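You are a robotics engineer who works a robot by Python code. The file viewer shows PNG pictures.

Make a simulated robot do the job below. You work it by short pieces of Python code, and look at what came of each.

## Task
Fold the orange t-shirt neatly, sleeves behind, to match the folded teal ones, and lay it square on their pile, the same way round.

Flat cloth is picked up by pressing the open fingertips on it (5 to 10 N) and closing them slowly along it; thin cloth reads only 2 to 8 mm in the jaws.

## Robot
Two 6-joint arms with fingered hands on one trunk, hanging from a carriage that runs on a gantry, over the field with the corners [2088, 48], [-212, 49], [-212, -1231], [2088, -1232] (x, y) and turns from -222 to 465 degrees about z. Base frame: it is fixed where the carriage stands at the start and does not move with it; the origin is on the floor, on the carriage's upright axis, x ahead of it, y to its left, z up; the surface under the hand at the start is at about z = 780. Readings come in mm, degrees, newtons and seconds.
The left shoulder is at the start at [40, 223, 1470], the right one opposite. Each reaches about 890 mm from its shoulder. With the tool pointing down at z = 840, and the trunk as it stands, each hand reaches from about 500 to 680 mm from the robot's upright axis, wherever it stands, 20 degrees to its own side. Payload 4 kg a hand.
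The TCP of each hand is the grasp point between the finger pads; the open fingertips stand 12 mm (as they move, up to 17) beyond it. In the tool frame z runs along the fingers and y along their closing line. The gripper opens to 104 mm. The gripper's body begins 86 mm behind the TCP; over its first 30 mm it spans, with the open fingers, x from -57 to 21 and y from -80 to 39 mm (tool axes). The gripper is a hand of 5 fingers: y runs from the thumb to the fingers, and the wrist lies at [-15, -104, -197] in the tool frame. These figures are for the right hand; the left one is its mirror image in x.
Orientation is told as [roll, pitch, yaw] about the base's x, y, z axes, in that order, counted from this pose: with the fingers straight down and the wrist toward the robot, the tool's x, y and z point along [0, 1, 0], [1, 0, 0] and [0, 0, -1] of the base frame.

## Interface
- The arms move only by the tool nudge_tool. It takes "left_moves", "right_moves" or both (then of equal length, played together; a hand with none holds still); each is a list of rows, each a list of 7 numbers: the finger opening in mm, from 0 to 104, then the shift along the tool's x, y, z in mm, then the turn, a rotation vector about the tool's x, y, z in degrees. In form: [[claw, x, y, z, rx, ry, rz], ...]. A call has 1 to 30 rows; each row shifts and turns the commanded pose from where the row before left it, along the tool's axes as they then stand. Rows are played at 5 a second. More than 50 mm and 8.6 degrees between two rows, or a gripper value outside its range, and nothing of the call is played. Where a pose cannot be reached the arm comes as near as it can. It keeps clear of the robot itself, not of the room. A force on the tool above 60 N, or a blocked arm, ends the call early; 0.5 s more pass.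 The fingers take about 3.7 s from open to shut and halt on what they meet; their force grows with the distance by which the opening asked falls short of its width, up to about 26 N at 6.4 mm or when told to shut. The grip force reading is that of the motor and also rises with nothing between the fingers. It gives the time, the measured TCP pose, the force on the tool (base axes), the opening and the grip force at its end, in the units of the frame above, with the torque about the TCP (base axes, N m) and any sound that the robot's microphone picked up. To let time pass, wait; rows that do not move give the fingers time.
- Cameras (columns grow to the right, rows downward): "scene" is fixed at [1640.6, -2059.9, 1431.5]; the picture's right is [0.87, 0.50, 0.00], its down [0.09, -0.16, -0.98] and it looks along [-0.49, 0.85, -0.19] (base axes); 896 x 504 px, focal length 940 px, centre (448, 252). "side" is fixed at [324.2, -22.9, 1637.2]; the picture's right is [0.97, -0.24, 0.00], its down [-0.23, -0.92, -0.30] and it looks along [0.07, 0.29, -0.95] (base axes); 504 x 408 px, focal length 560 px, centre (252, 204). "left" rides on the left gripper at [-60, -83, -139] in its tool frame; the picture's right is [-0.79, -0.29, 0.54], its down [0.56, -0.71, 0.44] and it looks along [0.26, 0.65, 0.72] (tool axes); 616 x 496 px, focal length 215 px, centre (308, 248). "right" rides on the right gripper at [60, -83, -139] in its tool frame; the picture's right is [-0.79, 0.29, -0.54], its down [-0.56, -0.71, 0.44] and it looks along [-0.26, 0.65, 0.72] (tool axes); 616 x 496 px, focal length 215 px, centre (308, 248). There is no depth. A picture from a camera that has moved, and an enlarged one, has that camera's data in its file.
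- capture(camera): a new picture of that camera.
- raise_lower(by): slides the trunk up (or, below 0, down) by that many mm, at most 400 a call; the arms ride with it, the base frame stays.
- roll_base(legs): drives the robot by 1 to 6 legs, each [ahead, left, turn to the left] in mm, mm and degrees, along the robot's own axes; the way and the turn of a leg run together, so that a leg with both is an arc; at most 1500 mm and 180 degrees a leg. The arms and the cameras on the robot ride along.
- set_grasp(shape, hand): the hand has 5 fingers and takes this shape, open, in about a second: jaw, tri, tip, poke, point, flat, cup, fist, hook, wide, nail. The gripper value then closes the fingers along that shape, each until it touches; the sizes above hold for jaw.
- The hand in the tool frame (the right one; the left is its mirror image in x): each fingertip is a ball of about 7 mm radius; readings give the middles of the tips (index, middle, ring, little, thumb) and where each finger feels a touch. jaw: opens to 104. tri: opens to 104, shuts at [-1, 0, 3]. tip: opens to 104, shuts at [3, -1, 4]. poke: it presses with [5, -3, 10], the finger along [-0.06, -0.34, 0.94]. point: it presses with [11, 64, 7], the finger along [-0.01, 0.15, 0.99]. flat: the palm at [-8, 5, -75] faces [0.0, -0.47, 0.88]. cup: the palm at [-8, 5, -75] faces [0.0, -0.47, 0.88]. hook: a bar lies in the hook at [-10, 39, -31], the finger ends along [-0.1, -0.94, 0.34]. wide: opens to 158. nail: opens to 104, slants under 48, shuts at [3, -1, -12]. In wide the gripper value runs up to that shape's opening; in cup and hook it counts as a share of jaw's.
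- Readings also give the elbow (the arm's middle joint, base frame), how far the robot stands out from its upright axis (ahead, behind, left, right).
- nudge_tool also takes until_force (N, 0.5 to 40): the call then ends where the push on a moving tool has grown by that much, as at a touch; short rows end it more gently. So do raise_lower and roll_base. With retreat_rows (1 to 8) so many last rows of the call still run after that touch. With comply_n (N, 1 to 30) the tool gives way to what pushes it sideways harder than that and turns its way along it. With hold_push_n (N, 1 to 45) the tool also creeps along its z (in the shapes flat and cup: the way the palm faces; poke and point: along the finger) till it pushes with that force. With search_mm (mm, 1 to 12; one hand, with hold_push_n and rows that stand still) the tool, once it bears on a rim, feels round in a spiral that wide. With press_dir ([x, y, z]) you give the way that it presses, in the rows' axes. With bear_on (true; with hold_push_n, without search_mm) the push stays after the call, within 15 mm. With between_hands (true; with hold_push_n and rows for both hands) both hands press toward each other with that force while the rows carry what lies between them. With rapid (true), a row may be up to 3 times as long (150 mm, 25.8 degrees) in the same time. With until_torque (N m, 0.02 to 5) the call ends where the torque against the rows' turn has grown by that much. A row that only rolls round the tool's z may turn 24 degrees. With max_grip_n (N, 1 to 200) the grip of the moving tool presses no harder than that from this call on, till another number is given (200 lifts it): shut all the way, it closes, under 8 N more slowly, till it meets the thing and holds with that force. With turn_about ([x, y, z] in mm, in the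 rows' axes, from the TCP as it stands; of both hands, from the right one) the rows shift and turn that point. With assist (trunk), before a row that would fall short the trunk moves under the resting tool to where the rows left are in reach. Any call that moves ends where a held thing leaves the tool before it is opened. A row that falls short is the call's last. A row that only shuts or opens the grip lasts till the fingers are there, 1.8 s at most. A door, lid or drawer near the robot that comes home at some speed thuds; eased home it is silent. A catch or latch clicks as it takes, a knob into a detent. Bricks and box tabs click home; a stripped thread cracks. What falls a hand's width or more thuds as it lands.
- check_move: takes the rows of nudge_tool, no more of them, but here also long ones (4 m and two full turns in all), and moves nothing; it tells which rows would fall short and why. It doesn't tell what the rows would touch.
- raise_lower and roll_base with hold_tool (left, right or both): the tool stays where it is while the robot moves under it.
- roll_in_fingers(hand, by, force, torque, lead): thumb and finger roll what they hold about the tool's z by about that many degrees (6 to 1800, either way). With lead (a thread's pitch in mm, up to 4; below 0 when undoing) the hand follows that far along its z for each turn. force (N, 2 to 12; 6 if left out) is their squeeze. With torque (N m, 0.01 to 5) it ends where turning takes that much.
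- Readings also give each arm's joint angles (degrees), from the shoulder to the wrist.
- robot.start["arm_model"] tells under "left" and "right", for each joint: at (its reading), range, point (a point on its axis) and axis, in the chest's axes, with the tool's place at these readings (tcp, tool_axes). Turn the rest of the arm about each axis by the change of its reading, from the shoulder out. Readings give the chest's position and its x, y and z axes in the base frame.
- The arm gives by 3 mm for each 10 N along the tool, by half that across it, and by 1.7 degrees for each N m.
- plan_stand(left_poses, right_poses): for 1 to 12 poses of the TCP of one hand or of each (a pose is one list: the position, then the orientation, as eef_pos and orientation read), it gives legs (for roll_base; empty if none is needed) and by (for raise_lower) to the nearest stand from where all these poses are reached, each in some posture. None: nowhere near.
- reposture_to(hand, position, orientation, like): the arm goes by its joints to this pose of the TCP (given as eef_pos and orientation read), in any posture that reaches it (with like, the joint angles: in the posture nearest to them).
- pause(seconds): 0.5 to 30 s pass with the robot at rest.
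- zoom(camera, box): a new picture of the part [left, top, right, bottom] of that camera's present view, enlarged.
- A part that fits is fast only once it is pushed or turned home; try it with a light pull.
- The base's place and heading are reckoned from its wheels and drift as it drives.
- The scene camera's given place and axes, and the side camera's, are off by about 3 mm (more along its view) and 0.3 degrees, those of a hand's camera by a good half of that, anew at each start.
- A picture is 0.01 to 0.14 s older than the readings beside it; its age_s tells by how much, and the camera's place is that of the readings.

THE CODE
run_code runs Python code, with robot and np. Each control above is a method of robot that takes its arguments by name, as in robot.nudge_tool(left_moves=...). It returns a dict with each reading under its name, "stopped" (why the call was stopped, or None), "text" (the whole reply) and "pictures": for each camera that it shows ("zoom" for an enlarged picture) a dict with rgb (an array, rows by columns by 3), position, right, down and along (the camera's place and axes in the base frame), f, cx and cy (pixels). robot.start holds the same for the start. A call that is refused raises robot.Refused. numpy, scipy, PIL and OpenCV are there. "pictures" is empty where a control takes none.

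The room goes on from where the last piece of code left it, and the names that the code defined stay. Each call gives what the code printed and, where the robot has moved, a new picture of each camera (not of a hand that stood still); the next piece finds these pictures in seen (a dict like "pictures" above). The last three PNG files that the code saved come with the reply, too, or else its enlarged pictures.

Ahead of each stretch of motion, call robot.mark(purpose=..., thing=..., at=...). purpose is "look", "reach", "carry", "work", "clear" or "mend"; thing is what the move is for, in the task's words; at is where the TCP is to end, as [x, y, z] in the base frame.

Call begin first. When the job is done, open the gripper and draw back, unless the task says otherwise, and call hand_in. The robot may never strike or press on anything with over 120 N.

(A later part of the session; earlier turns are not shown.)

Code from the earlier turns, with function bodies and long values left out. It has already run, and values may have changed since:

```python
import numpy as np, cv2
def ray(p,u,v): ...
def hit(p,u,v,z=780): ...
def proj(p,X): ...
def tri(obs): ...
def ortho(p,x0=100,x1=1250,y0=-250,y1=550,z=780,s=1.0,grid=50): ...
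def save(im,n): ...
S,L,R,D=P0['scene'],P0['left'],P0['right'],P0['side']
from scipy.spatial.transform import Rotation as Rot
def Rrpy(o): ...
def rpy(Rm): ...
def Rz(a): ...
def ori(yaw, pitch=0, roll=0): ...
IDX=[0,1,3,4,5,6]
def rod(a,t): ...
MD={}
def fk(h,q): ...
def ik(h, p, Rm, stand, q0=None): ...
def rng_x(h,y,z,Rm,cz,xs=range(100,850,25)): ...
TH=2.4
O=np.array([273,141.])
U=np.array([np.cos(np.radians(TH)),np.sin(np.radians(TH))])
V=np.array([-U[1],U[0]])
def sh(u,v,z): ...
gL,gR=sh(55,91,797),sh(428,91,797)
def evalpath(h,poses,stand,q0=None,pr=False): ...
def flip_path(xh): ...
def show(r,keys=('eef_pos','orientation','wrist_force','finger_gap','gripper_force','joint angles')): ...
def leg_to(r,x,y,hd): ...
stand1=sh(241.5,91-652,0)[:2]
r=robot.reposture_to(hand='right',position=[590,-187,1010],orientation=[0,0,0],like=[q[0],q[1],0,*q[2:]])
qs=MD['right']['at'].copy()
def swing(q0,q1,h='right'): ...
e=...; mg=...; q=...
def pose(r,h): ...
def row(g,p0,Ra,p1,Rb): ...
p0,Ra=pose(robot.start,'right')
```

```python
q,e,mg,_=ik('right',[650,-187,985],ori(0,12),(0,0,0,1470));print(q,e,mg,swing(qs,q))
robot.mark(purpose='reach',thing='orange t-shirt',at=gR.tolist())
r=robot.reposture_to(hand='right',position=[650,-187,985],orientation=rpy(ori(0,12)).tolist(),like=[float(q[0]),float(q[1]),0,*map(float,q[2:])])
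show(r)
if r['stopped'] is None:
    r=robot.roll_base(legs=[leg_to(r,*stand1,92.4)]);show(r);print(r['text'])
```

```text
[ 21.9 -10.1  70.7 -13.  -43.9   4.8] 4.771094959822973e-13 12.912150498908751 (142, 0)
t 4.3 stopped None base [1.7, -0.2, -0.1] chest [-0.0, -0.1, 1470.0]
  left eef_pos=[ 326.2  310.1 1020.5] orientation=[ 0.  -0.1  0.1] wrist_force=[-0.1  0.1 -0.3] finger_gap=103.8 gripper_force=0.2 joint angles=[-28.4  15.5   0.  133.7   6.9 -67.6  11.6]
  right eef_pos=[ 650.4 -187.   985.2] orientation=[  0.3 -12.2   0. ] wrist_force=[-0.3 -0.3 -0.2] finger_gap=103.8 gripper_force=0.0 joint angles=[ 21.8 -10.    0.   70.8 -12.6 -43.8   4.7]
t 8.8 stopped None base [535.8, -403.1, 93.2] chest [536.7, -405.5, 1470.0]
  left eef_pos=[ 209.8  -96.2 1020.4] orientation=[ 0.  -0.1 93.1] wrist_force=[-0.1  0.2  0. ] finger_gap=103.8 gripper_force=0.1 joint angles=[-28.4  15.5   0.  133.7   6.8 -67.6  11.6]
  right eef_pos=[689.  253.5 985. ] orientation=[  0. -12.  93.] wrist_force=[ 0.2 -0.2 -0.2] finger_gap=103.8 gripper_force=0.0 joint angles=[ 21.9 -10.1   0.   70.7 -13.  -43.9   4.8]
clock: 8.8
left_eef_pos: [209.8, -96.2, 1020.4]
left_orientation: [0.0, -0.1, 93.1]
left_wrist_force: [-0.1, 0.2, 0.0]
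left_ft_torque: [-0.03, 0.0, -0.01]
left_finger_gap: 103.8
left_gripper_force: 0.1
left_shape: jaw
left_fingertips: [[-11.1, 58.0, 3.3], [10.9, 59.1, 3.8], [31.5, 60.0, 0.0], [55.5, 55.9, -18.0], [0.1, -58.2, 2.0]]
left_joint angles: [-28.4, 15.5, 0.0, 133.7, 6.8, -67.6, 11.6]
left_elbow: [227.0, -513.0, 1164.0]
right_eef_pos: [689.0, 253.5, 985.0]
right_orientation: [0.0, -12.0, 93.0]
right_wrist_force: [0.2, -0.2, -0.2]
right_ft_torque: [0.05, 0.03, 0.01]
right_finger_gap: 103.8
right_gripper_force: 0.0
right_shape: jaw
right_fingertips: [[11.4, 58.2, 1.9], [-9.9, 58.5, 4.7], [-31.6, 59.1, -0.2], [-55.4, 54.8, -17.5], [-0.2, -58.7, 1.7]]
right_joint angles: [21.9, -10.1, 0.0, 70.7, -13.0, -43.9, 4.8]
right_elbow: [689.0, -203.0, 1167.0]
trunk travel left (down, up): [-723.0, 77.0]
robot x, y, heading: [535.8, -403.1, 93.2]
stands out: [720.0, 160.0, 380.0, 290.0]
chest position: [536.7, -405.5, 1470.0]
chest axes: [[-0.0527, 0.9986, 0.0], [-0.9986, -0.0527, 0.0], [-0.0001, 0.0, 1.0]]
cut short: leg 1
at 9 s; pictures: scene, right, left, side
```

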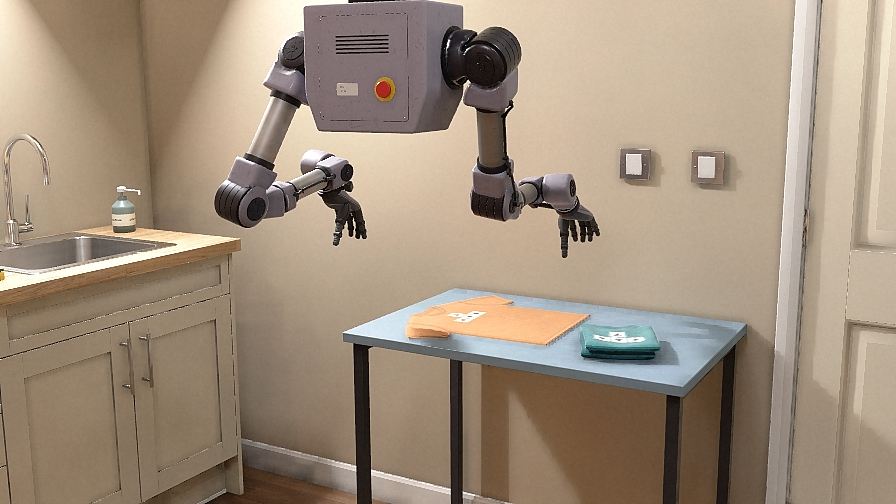

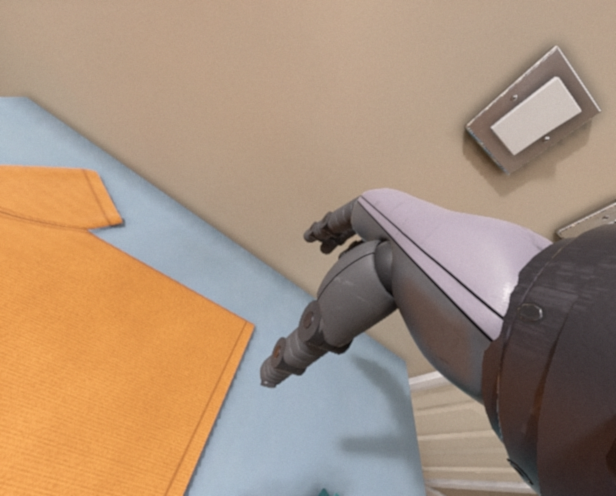

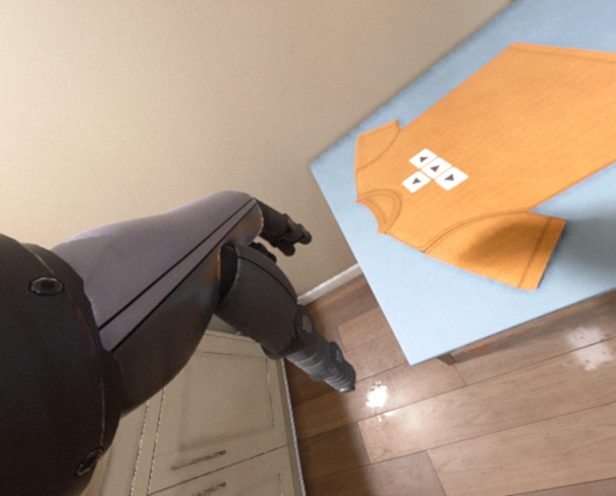

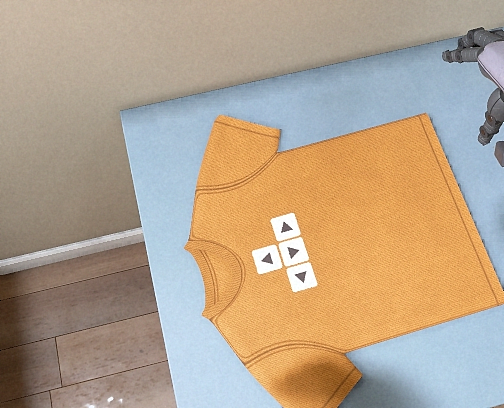

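```python
from scipy.interpolate import PchipInterpolator
from scipy.spatial.transform import Slerp
print('R cam: far hem',hit(seen['right'],255,325,783),'armpit',hit(seen['right'],89,230,783),'sleeve',hit(seen['right'],123,223,783),hit(seen['right'],96,170,783))
print('L cam: far hem',hit(seen['left'],515,43,783),'near sleeve',hit(seen['left'],534,291,783),hit(seen['left'],564,219,783),'table',hit(seen['left'],411,365),hit(seen['left'],309,164))
def path_rows(r,h,way,n=None):
    """way: list of (row index, pos, R, opening); starts from the measured pose at index 0"""
    p0,Ra=pose(r,h)
    ts=[0]+[w[0] for w in way];Ps=np.array([p0]+[w[1] for w in way],float)
    Rs=Rot.from_matrix([Ra]+[w[2] for w in way]);G=[GAP[h]]+[w[3] for w in way]
    fp=PchipInterpolator(ts,Ps) if len(ts)>2 else (lambda t:Ps[0]+(Ps[1]-Ps[0])*t/ts[1])
    sl=Slerp(ts,Rs);rows=[];poses=[]
    for t in range(1,ts[-1]+1):
        p1=fp(t);Rb=sl(t).as_matrix();rows.append(row(np.interp(t,ts,G),p0,Ra,p1,Rb));poses.append((p1,Rb));p0,Ra=p1,Rb
    return rows,poses
GAP={'left':104,'right':104}
def stand_of(r): return (r['chest position'][0],r['chest position'][1],r['robot x, y, heading'][2],r['chest position'][2])
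def go(left=None,right=None,dry=False,**kw):
    global r
    a={}
    for h,w in (('left',left),('right',right)):
        if w is None: continue
        rows,poses=path_rows(r,h,w);a[h+'_moves']=rows
        A=np.array(rows)
        if dry: print(h,'max step',np.linalg.norm(A[:,1:4],axis=1).max().round(1),np.linalg.norm(A[:,4:],axis=1).max().round(1),evalpath(h,poses,stand_of(r),np.array(r[h+'_joint angles'])[IDX]))
    c=robot.check_move(**a)['text']
    if dry or 'fall short' in c and 'would fall short' in c:
        print('CHECK:',c[:700]);return False
    r=robot.nudge_tool(**a,**kw)
    for h,w in (('left',left),('right',right)):
        if w is not None: GAP[h]=w[-1][3]
    show(r);return r['stopped'] is None
YAW=92.4
robot.mark(purpose='reach',thing='orange t-shirt',at=gL.tolist())
r=robot.raise_lower(by=-95);show(r)
up=lambda p,z:np.r_[p[:2],z]
go(left=[(10,up(gL,845),ori(YAW),62)],right=[(10,up(gR,845),ori(YAW),62)],dry=True)
```

```text
R cam: far hem [715.3 327.2 783. ] armpit [454.5 319.3 783. ] sleeve [467.7 355.7 783. ] [373.1 410.1 783. ]
L cam: far hem [718.  322.3 783. ] near sleeve [ 395.8 -114.6  783. ] [484.7 -50.4 783. ] table [ 214.1 -140.9  780. ] [214.8 456.3 780. ]
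t 10.5 stopped None base [536.1, -403.1, 93.2] chest [537.0, -405.5, 1375.0]
  left eef_pos=[209.8 -95.8 926.1] orientation=[ 0.  -0.1 93.1] wrist_force=[ 0.  -0.1 -0.2] finger_gap=103.8 gripper_force=0.0 joint angles=[-28.3  15.6   0.  133.8   6.9 -67.7  11.7]
  right eef_pos=[688.9 253.6 890.7] orientation=[  0. -12.  93.] wrist_force=[-0.3 -0.5 -0.6] finger_gap=103.8 gripper_force=0.0 joint angles=[ 21.9 -10.1   0.   70.8 -13.  -44.    4.8]
left max step 35.9 0.1 (np.float64(13.4), 48, 13)
right max step 4.7 1.2 (np.float64(13.2), 45, 2)
CHECK: every row is in reach
left fingertips at the last pose, as now bent (base frame): [[332.0, 292.0, 841.0], [311.0, 292.0, 840.0], [290.0, 291.0, 844.0], [267.0, 286.0, 862.0], [326.0, 175.0, 842.0]]
right fingertips at the last pose, as now bent (base frame): [[684.0, 307.0, 841.0], [705.0, 309.0, 840.0], [726.0, 310.0, 844.0], [750.0, 307.0, 862.0], [700.0, 191.0, 842.0]]
at 11 s; pictures: scene, right, left, side
```

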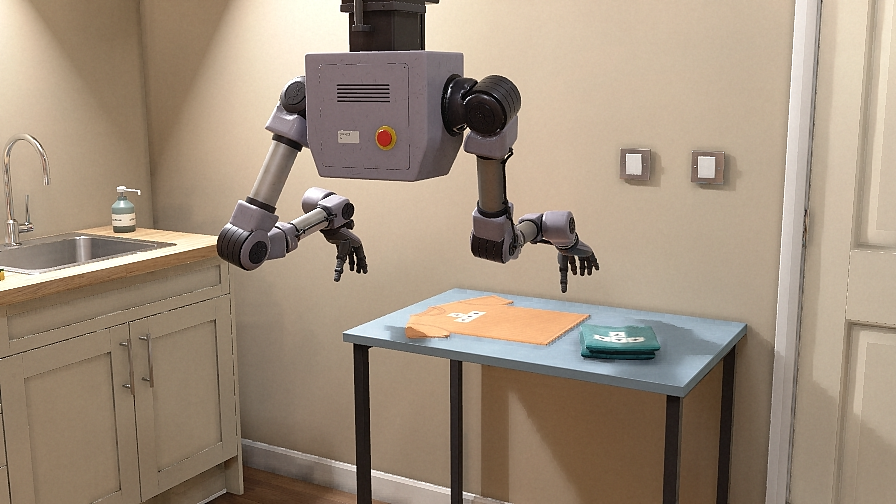

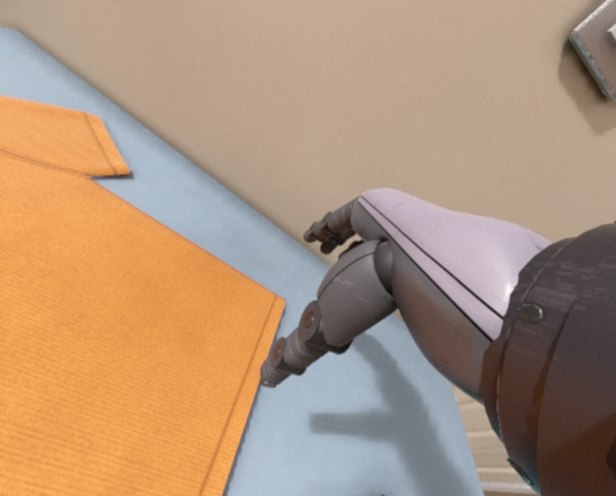

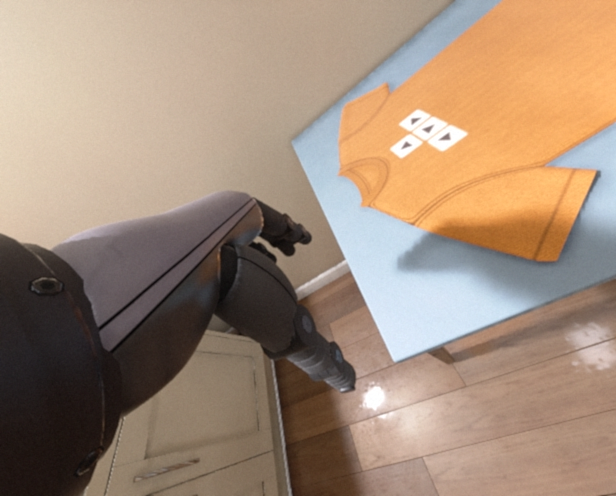

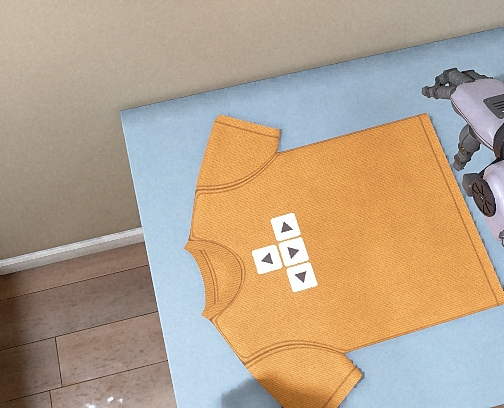

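```python
gR=sh(426,91,797)
go(left=[(8,up(gL,850)+[-8,-25,0],ori(YAW),68),(12,up(gL,812),ori(YAW),62)],right=[(8,up(gR,835),ori(YAW),68),(12,up(gR,812),ori(YAW),62)])
print(r['left_fingertips'],r['right_fingertips'])
```

```text
Traceback (most recent call last):
  File "code11", line 3, in <module>
    go(left=[(8,up(gL,850)+[-8,-25,0],ori(YAW),68),(12,up(gL,812),ori(YAW),62)],right=[(8,up(gR,835),ori(YAW),68),(12,up(gR,812),ori(YAW),62)])
    ~~^^^^^^^^^^^^^^^^^^^^^^^^^^^^^^^^^^^^^^^^^^^^^^^^^^^^^^^^^^^^^^^^^^^^^^^^^^^^^^^^^^^^^^^^^^^^^^^^^^^^^^^^^^^^^^^^^^^^^^^^^^^^^^^^^^^^^^^^^
  File "code10", line 29, in go
    r=robot.nudge_tool(**a,**kw)
Refused: row 1 steps farther than a row can; nothing moved
at 11 s; pictures: scene, side
```

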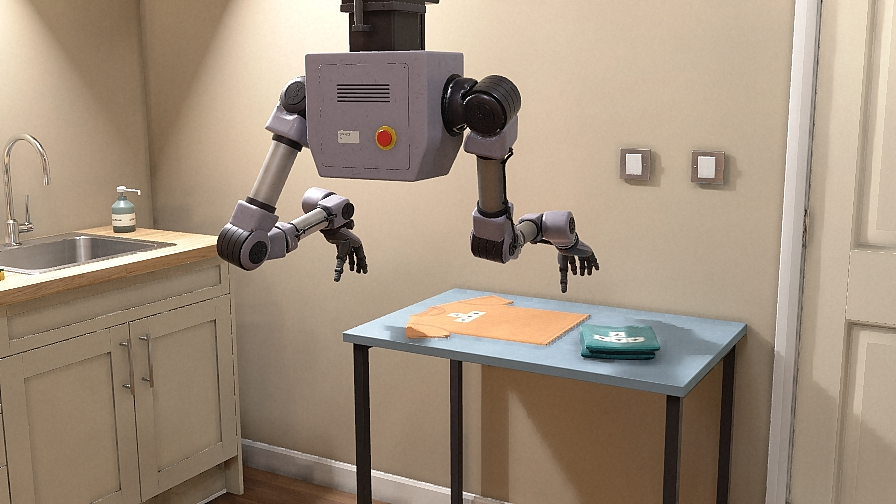

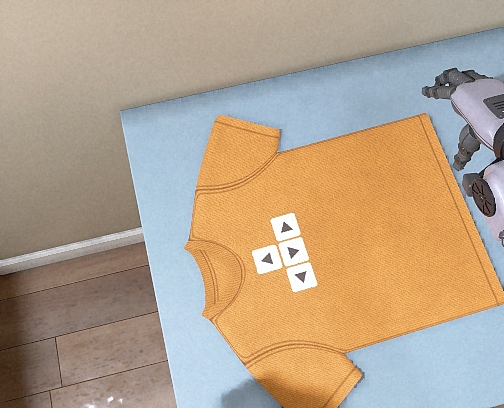

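```python
go(left=[(10,up(gL,850)+[-8,-25,0],ori(YAW),68),(14,up(gL,812),ori(YAW),62)],right=[(10,up(gR,835),ori(YAW),68),(14,up(gR,812),ori(YAW),62)])
print(r['left_fingertips'],r['right_fingertips'])
```

```text
t 13.8 stopped None base [536.1, -403.1, 93.2] chest [537.0, -405.5, 1375.0]
  left eef_pos=[324.  233.6 811.6] orientation=[ 0.1  0.  92.5] wrist_force=[0.2 0.1 0.3] finger_gap=62.0 gripper_force=0.1 joint angles=[ 31.9  -8.9   0.   44.6 -13.4 -40.2   9. ]
  right eef_pos=[695.2 249.8 811.4] orientation=[-0.1  0.  92.5] wrist_force=[ 0.  -0.2  0.1] finger_gap=61.2 gripper_force=0.1 joint angles=[ 30.8  -7.8   0.   46.6 -12.5 -41.1   9. ]
[[-9.0, 38.1, 4.1], [9.4, 38.8, 4.0], [28.4, 38.3, -0.3], [49.8, 34.4, -10.0], [-0.7, -38.2, 3.3]] [[9.0, 38.2, 3.6], [-10.0, 38.1, 3.6], [-29.0, 39.2, -0.1], [-51.0, 39.6, -11.6], [-0.4, -37.6, 2.4]]
at 14 s; pictures: scene, right, left, side
```

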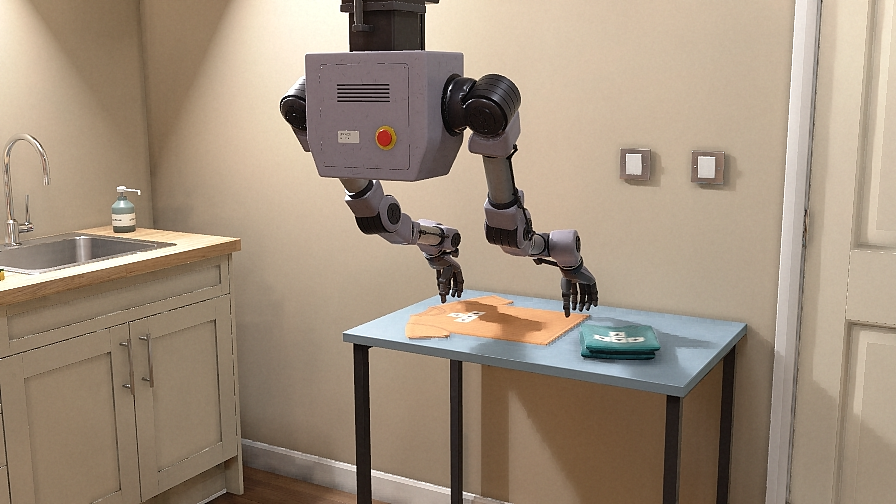

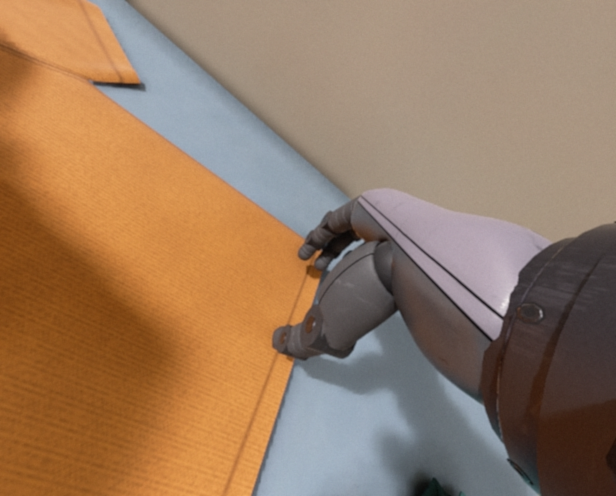

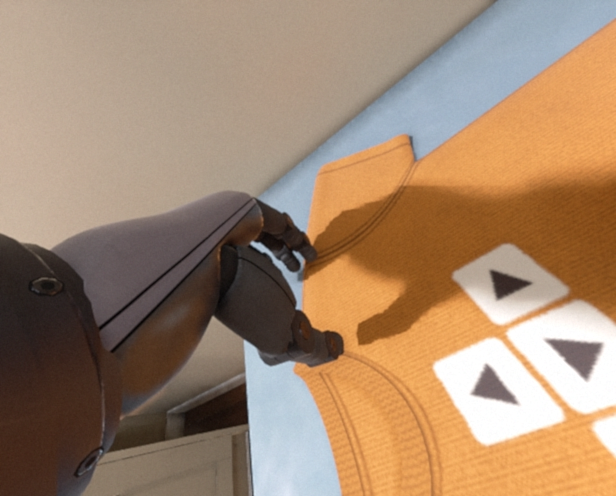

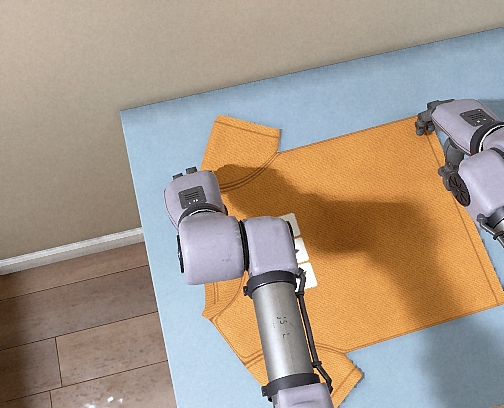

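```python
robot.mark(purpose='reach',thing='orange t-shirt',at=up(gL,793).tolist())
still=lambda g,n:[[g,0,0,0,0,0,0]]*n
r=robot.nudge_tool(left_moves=still(62,10),right_moves=still(62,10),hold_push_n=7);show(r)
print([l for l in r['text'].split('\n') if 'touch' in l or 'push' in l or 'feel' in l])
if r['stopped'] is None and min(r['left_wrist_force'][2],r['right_wrist_force'][2])>4:
    rows=[[g,0,0,0,0,0,0] for g in list(range(58,9,-4))+[0,0,0]]
    r=robot.nudge_tool(left_moves=rows,right_moves=rows,hold_push_n=7);show(r);GAP={'left':0,'right':0}
print(r['text'])
```

```text
t 16.3 stopped None base [536.1, -403.1, 93.2] chest [536.9, -405.1, 1375.0]
  left eef_pos=[324.  236.4 793.9] orientation=[ 0.1 -0.4 92.5] wrist_force=[ 0.6 -1.5  7.7] finger_gap=63.8 gripper_force=0.1 joint angles=[ 34.   -8.5   0.   36.9 -14.6 -34.4  11.2]
  right eef_pos=[695.  252.5 792.9] orientation=[-0.1 -0.3 92.5] wrist_force=[-0.6 -1.8  6.8] finger_gap=62.2 gripper_force=0.0 joint angles=[ 32.9  -7.4   0.   39.1 -13.6 -35.4  11. ]
[]
t 23.6 stopped None base [536.1, -403.1, 93.2] chest [537.0, -404.6, 1375.1]
  left eef_pos=[324.3 237.  792.7] orientation=[ 0.  -0.5 92.5] wrist_force=[ 0.6 -1.1  8.6] finger_gap=9.2 gripper_force=25.8 joint angles=[ 34.1  -8.4   0.   36.5 -14.6 -34.   11.3]
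  right eef_pos=[694.6 254.2 792.4] orientation=[ 0.  -0.5 92.5] wrist_force=[-0.4 -0.2  8.8] finger_gap=7.0 gripper_force=26.6 joint angles=[ 33.1  -7.4   0.   38.3 -13.8 -34.7  11.2]
clock: 23.6
left_eef_pos: [324.3, 237.0, 792.7]
left_orientation: [0.0, -0.5, 92.5]
left_wrist_force: [0.6, -1.1, 8.6]
left_mean force: [0.19, -0.05, 6.87]
left_ft_torque: [0.11, -0.08, -0.02]
left_finger_gap: 9.2
left_gripper_force: 25.8
left_shape: jaw
left_fingertips: [[-6.9, 12.6, 2.2], [9.9, 11.6, 3.6], [26.9, 9.9, 0.6], [45.0, 8.6, -12.5], [-1.0, -3.6, 0.3]]
left_joint angles: [34.1, -8.4, 0.0, 36.5, -14.6, -34.0, 11.3]
left_elbow: [351.0, -159.0, 1110.0]
right_eef_pos: [694.6, 254.2, 792.4]
right_orientation: [0.0, -0.5, 92.5]
right_wrist_force: [-0.4, -0.2, 8.8]
right_mean force: [-0.79, 0.42, 6.94]
right_ft_torque: [0.13, -0.01, -0.03]
right_finger_gap: 7.0
right_gripper_force: 26.6
right_shape: jaw
right_fingertips: [[6.5, 11.4, 2.8], [-9.7, 10.9, 3.1], [-26.6, 7.3, -0.2], [-45.0, 9.0, -12.0], [0.5, -0.5, -1.2]]
right_joint angles: [33.1, -7.4, 0.0, 38.3, -13.8, -34.7, 11.2]
right_elbow: [702.0, -145.0, 1106.0]
left joints allow a turn about the tool's z of: [30.0, -40.0]
right joints allow a turn about the tool's z of: [40.0, -40.0]
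trunk travel left (down, up): [-628.0, 172.0]
robot x, y, heading: [536.1, -403.1, 93.2]
stands out: [700.0, 90.0, 290.0, 280.0]
chest position: [537.0, -404.6, 1375.1]
chest axes: [[-0.0529, 0.9986, 0.0011], [-0.9986, -0.0529, -0.0001], [0.0, -0.0011, 1.0]]
at 24 s; pictures: scene, right, left, side
```

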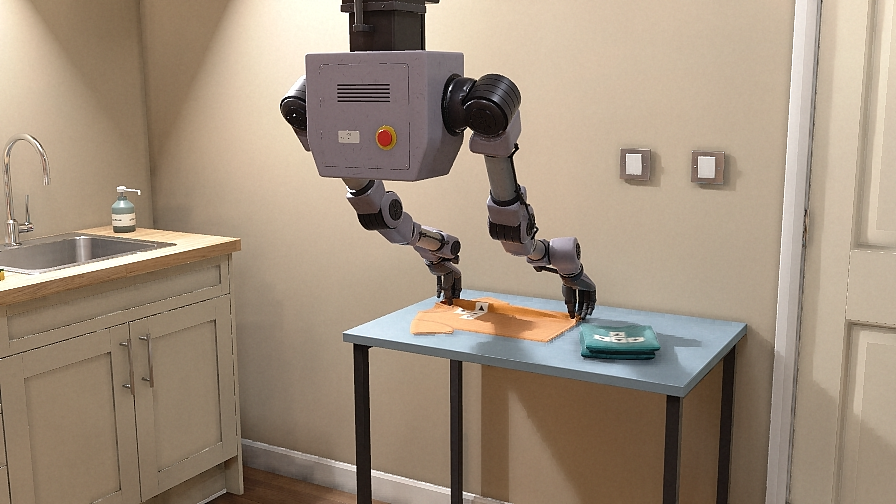

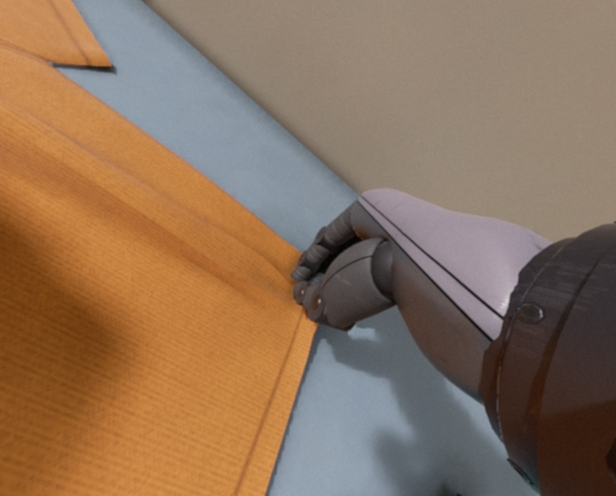

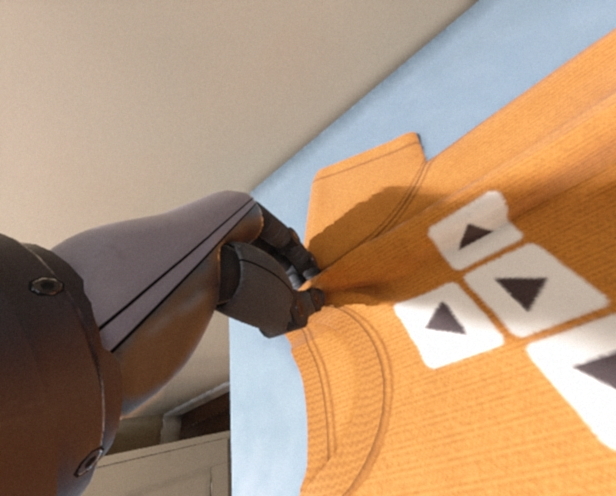

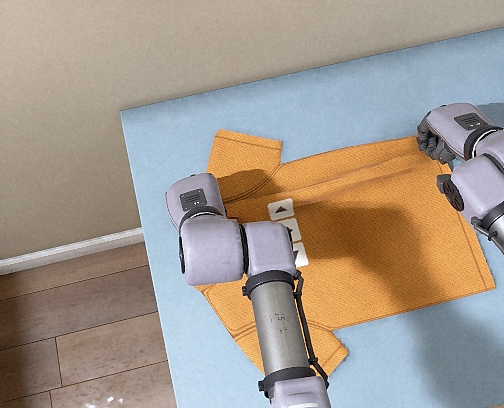

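```python
def zoom(cam,box,name):
    z=robot.zoom(camera=cam,box=box)['pictures']['zoom'];save(z['rgb'],name);return z
zoom('right',[240,220,370,340],'z1.png')
pL,_=pose(r,'left');pR,_=pose(r,'right')
robot.mark(purpose='work',thing='orange t-shirt',at=[324,245,870])
go(left=[(2,pL+[0,0,14],ori(YAW),0),(6,pL+[0,6,75],ori(YAW),0)],right=[(2,pR+[0,0,14],ori(YAW),0),(6,pR+[0,6,75],ori(YAW),0)])
zoom('scene',[400,250,620,370],'z2.png');zoom('right',[200,200,400,400],'z3.png')
```

```text
t 25.3 stopped None base [536.1, -403.1, 93.2] chest [537.0, -405.5, 1375.0]
  left eef_pos=[325.2 239.8 863.8] orientation=[-0.2  0.3 92.5] wrist_force=[-0.1  0.  -0.7] finger_gap=5.2 gripper_force=25.4 joint angles=[ 31.   -9.7   0.   56.4 -11.8 -51.2   6.2]
  right eef_pos=[694.9 256.2 862.3] orientation=[ 0.2  0.5 92.5] wrist_force=[-0.1  0.2 -0.1] finger_gap=4.8 gripper_force=26.1 joint angles=[ 30.3  -8.4   0.   57.6 -10.9 -51.8   6.4]
at 26 s; pictures: scene, right, left, side, z1.png, z2.png, z3.png
```

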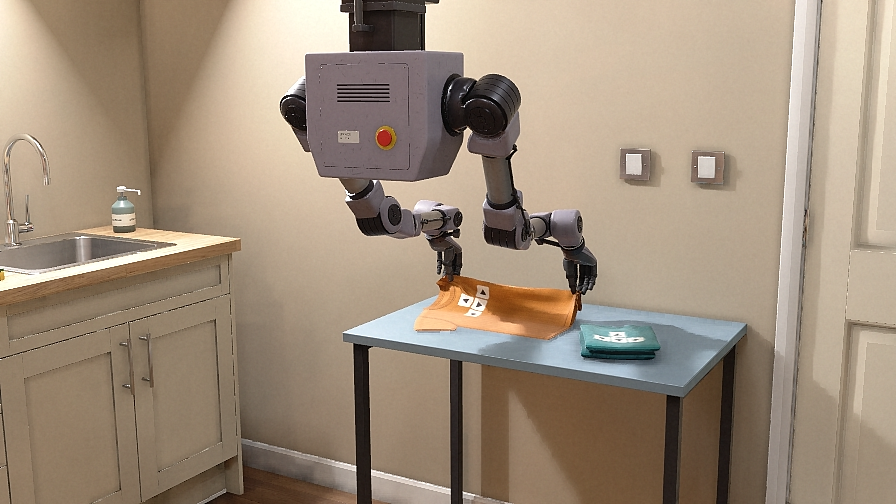

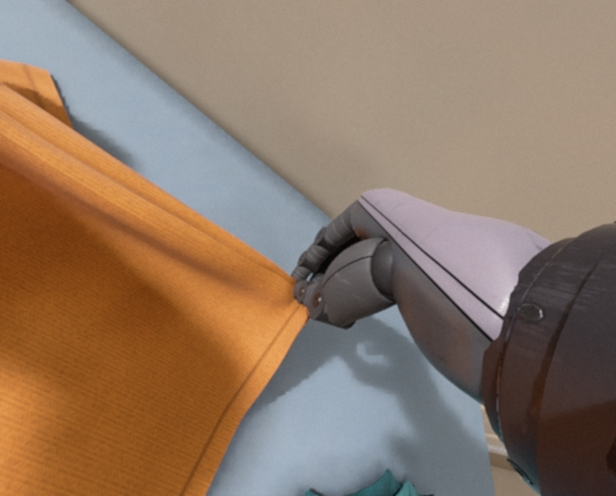

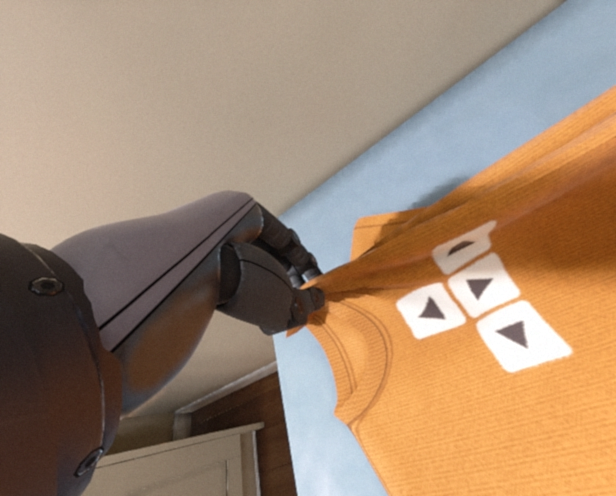

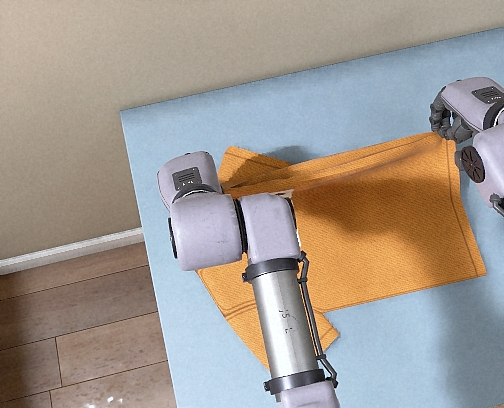

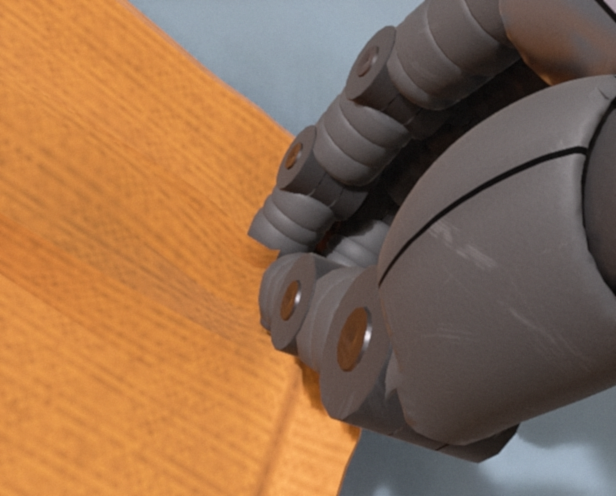

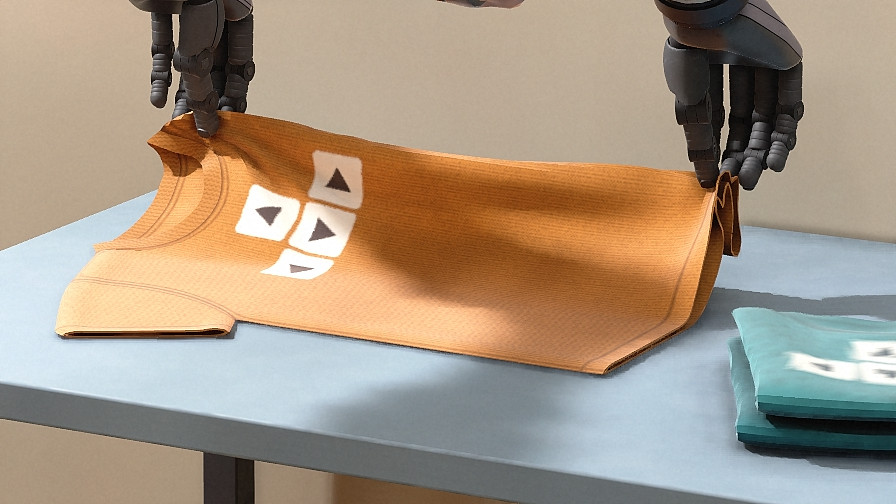

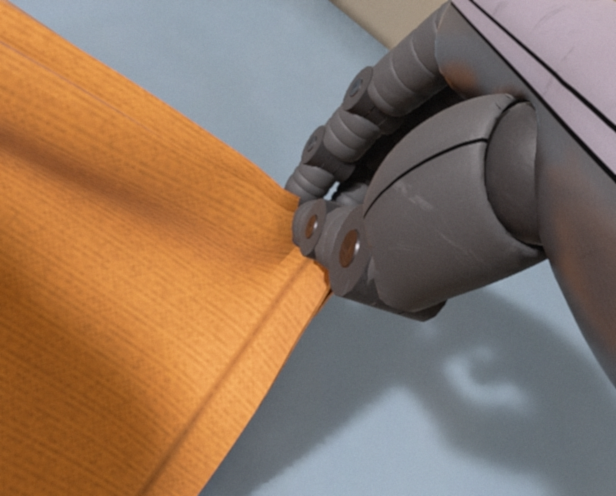

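```python
zoom('scene',[535,275,615,340],'z1.png');zoom('scene',[415,262,495,322],'z2.png');zoom('side',[400,90,504,200],'z3.png')
```

```text
at 26 s; pictures: z1.png, z2.png, z3.png
```

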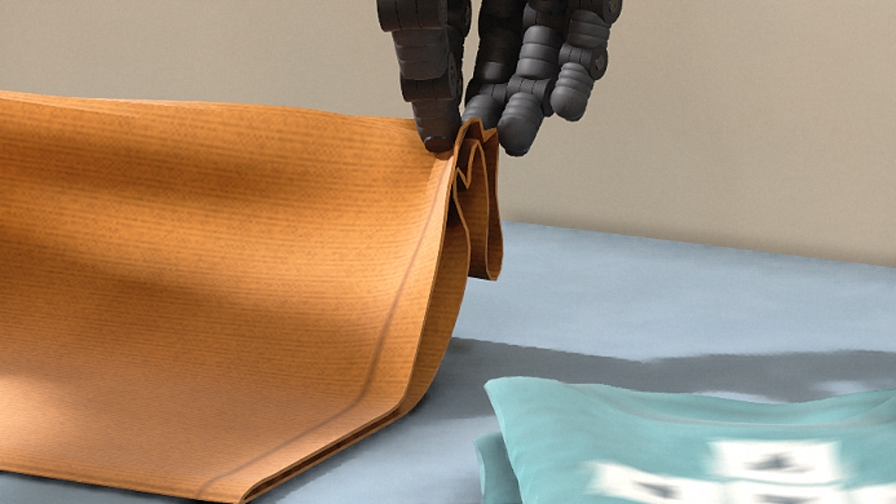

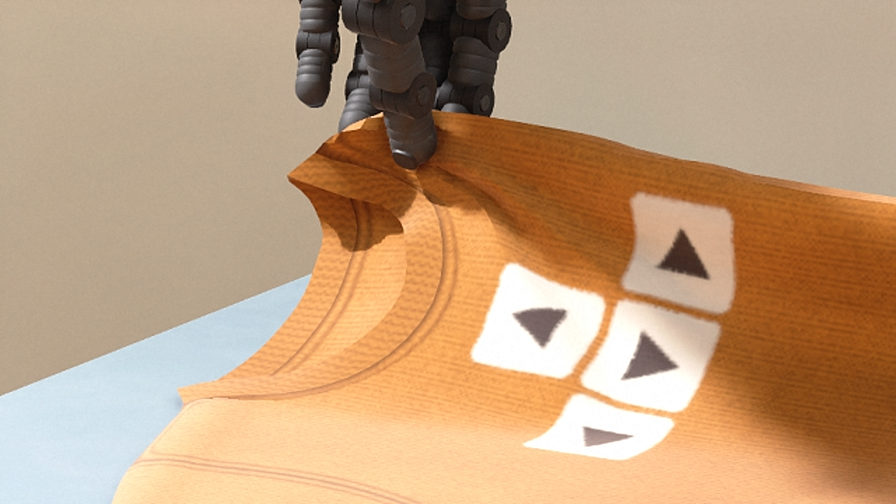

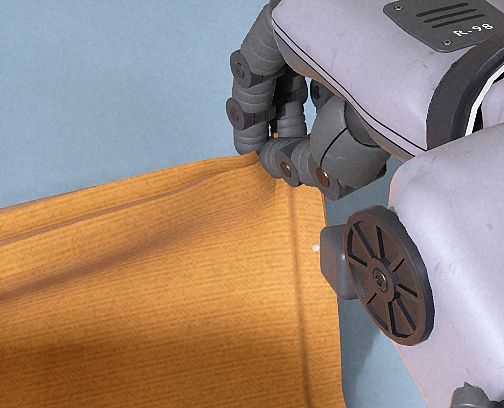

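```python
U3=np.r_[U,0];V3=np.r_[V,0]
pL,_=pose(r,'left');pR,_=pose(r,'right');SEP=np.linalg.norm(pR-pL);print(SEP)
mid=(pL+pR)/2
def two(way,sep,yaw=YAW,g=0):
    Lw=[];Rw=[]
    for w in way:
        t,c,pt=w[:3];gg=w[3] if len(w)>3 else g
        d=Rz(yaw)@np.array([0,1.,0])*sep/2
        Lw.append((t,np.array(c,float)+d,ori(yaw,pt),gg));Rw.append((t,np.array(c,float)-d,ori(yaw,pt),gg))
    return dict(left=Lw,right=Rw)
w=two([(2,mid+[-1,2,25],0),(8,[500,272,1030],0),(13,[490,305,1140],3),(16,[488,312,1158],4)],SEP+1)
go(**w,dry=True)
robot.mark(purpose='work',thing='orange t-shirt',at=w['left'][-1][1].tolist())
go(**w)
zoom('scene',[380,150,640,350],'z1.png')
```

```text
370.06661562480883
left max step 27.4 0.6 (np.float64(12.4), 53, 4)
right max step 27.4 0.6 (np.float64(11.3), 54, 4)
CHECK: every row is in reach
left fingertips at the last pose, as now bent (base frame): [[309.0, 319.0, 1154.0], [292.0, 317.0, 1154.0], [276.0, 310.0, 1157.0], [257.0, 311.0, 1170.0], [303.0, 303.0, 1156.0]]
right fingertips at the last pose, as now bent (base frame): [[666.0, 331.0, 1154.0], [682.0, 331.0, 1154.0], [698.0, 326.0, 1158.0], [717.0, 328.0, 1170.0], [673.0, 320.0, 1159.0]]
t 29.4 stopped None base [536.1, -403.1, 93.2] chest [537.0, -405.6, 1375.0]
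  left eef_pos=[ 302.   305.9 1157. ] orientation=[ 0.2 -3.7 92.3] wrist_force=[-0.2  0.2 -0.2] finger_gap=5.0 gripper_force=26.2 joint angles=[ 53.5  -8.8   0.   70.4  -8.3 -83.4   2.2]
  right eef_pos=[ 673.   319.7 1157.6] orientation=[ 0.  -4.  92.4] wrist_force=[-0.3 -0.1 -0.4] finger_gap=4.5 gripper_force=26.0 joint angles=[ 52.5 -12.    0.   71.6 -12.3 -83.5   4.3]
at 30 s; pictures: scene, right, left, side, z1.png
```

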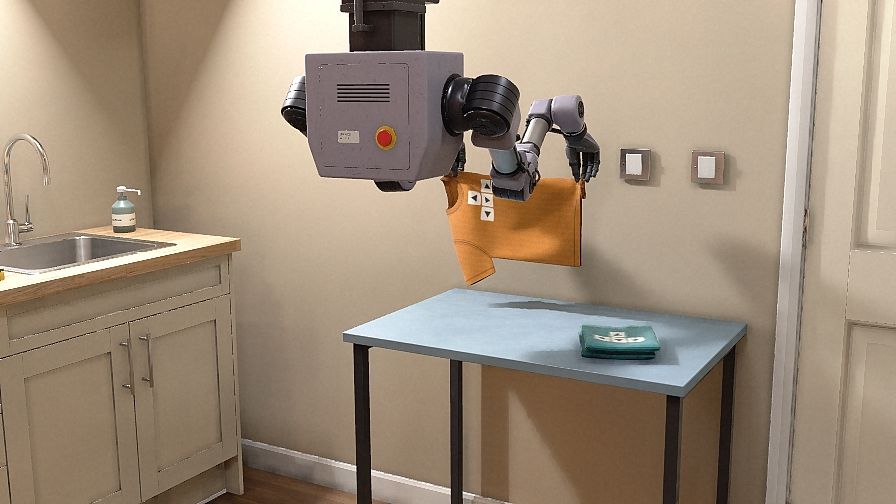

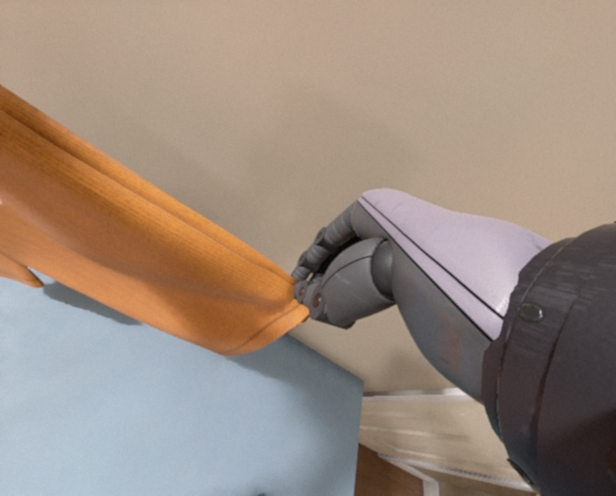

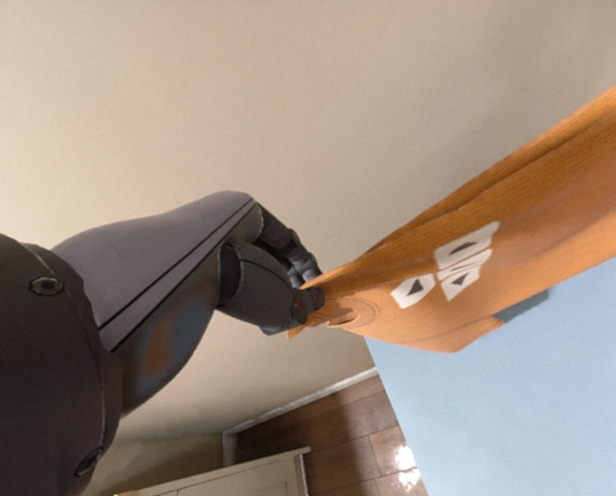

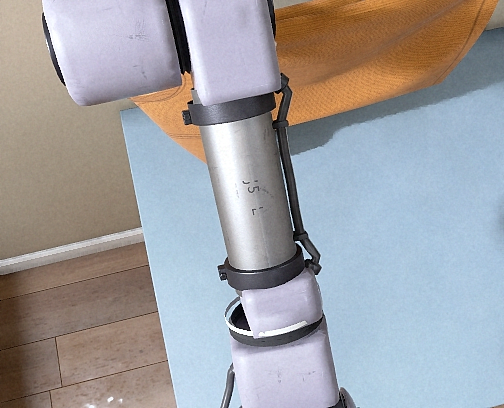

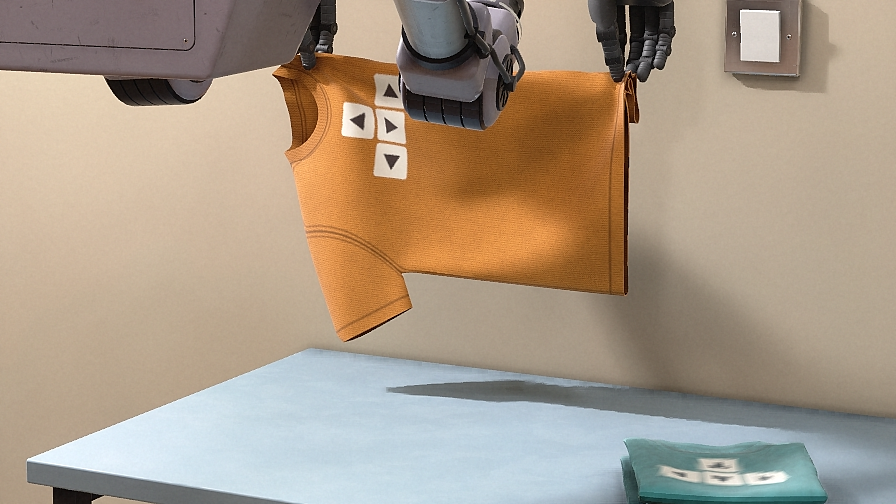

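```python
def hity(p,u,v,y):
    d=ray(p,u,v);return p['position']+d*(y-p['position'][1])/d[1]
print('tip',hity(seen['scene'],471,285,308),'hem corner',hity(seen['scene'],581,267,320))
cx=lambda y:488+(312-y)*0.02
pts=[(3,302,1135,4),(6,276,1110,5),(9,235,1082,7),(15,135,992,11),(21,35,897,16),(26,-42,825,20),(30,-64,803,21)]
w=two([(t,[cx(y),y,z],pt) for t,y,z,pt in pts],SEP+1)
go(**w,dry=True)
robot.mark(purpose='work',thing='orange t-shirt',at=w['left'][-1][1].tolist())
go(**w)
zoom('scene',[380,260,620,380],'z1.png');save(ortho(seen['side'],150,850,-150,460,783,1.2),'o1.png')
```

```text
tip [356.7 308.  822.6] hem corner [694.1 320.  909.1]
left max step 24.3 0.8 (np.float64(7.7), 18, 5)
right max step 24.3 0.8 (np.float64(-4.7), 15, 5)
CHECK: left hand would fall short: row 12, 13, 14, 15, 16, 17, 18, 19, 20, 21, 22, 23, 24, 25, 26, 27, 28, 29, 30 (row 12: the arm would meet the robot's body; short by 6.0 mm and 0.0 degrees; the last pose is in reach with the trunk moved by 50.0 mm; with assist the robot looks for a place from which the rows are in reach)
right hand would fall short: row 10, 11, 12, 13, 14, 15, 16, 17, 18, 19, 20, 21, 22, 23, 24, 25, 26, 27, 28, 29, 30 (row 10: the arm would meet the robot's body; short by 16.0 mm and 1.0 degrees; the last pose is in reach with the trunk moved by 50.0 mm; with assist the robot looks for a place from which the rows are in reach)
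left fingertips at the last pose, as now bent (base 
CHECK: left hand would fall short: row 12, 13, 14, 15, 16, 17, 18, 19, 20, 21, 22, 23, 24, 25, 26, 27, 28, 29, 30 (row 12: the arm would meet the robot's body; short by 6.0 mm and 0.0 degrees; the last pose is in reach with the trunk moved by 50.0 mm; with assist the robot looks for a place from which the rows are in reach)
right hand would fall short: row 10, 11, 12, 13, 14, 15, 16, 17, 18, 19, 20, 21, 22, 23, 24, 25, 26, 27, 28, 29, 30 (row 10: the arm would meet the robot's body; short by 16.0 mm and 1.0 degrees; the last pose is in reach with the trunk moved by 50.0 mm; with assist the robot looks for a place from which the rows are in reach)
left fingertips at the last pose, as now bent (base
at 30 s; pictures: scene, side, z1.png, o1.png
```

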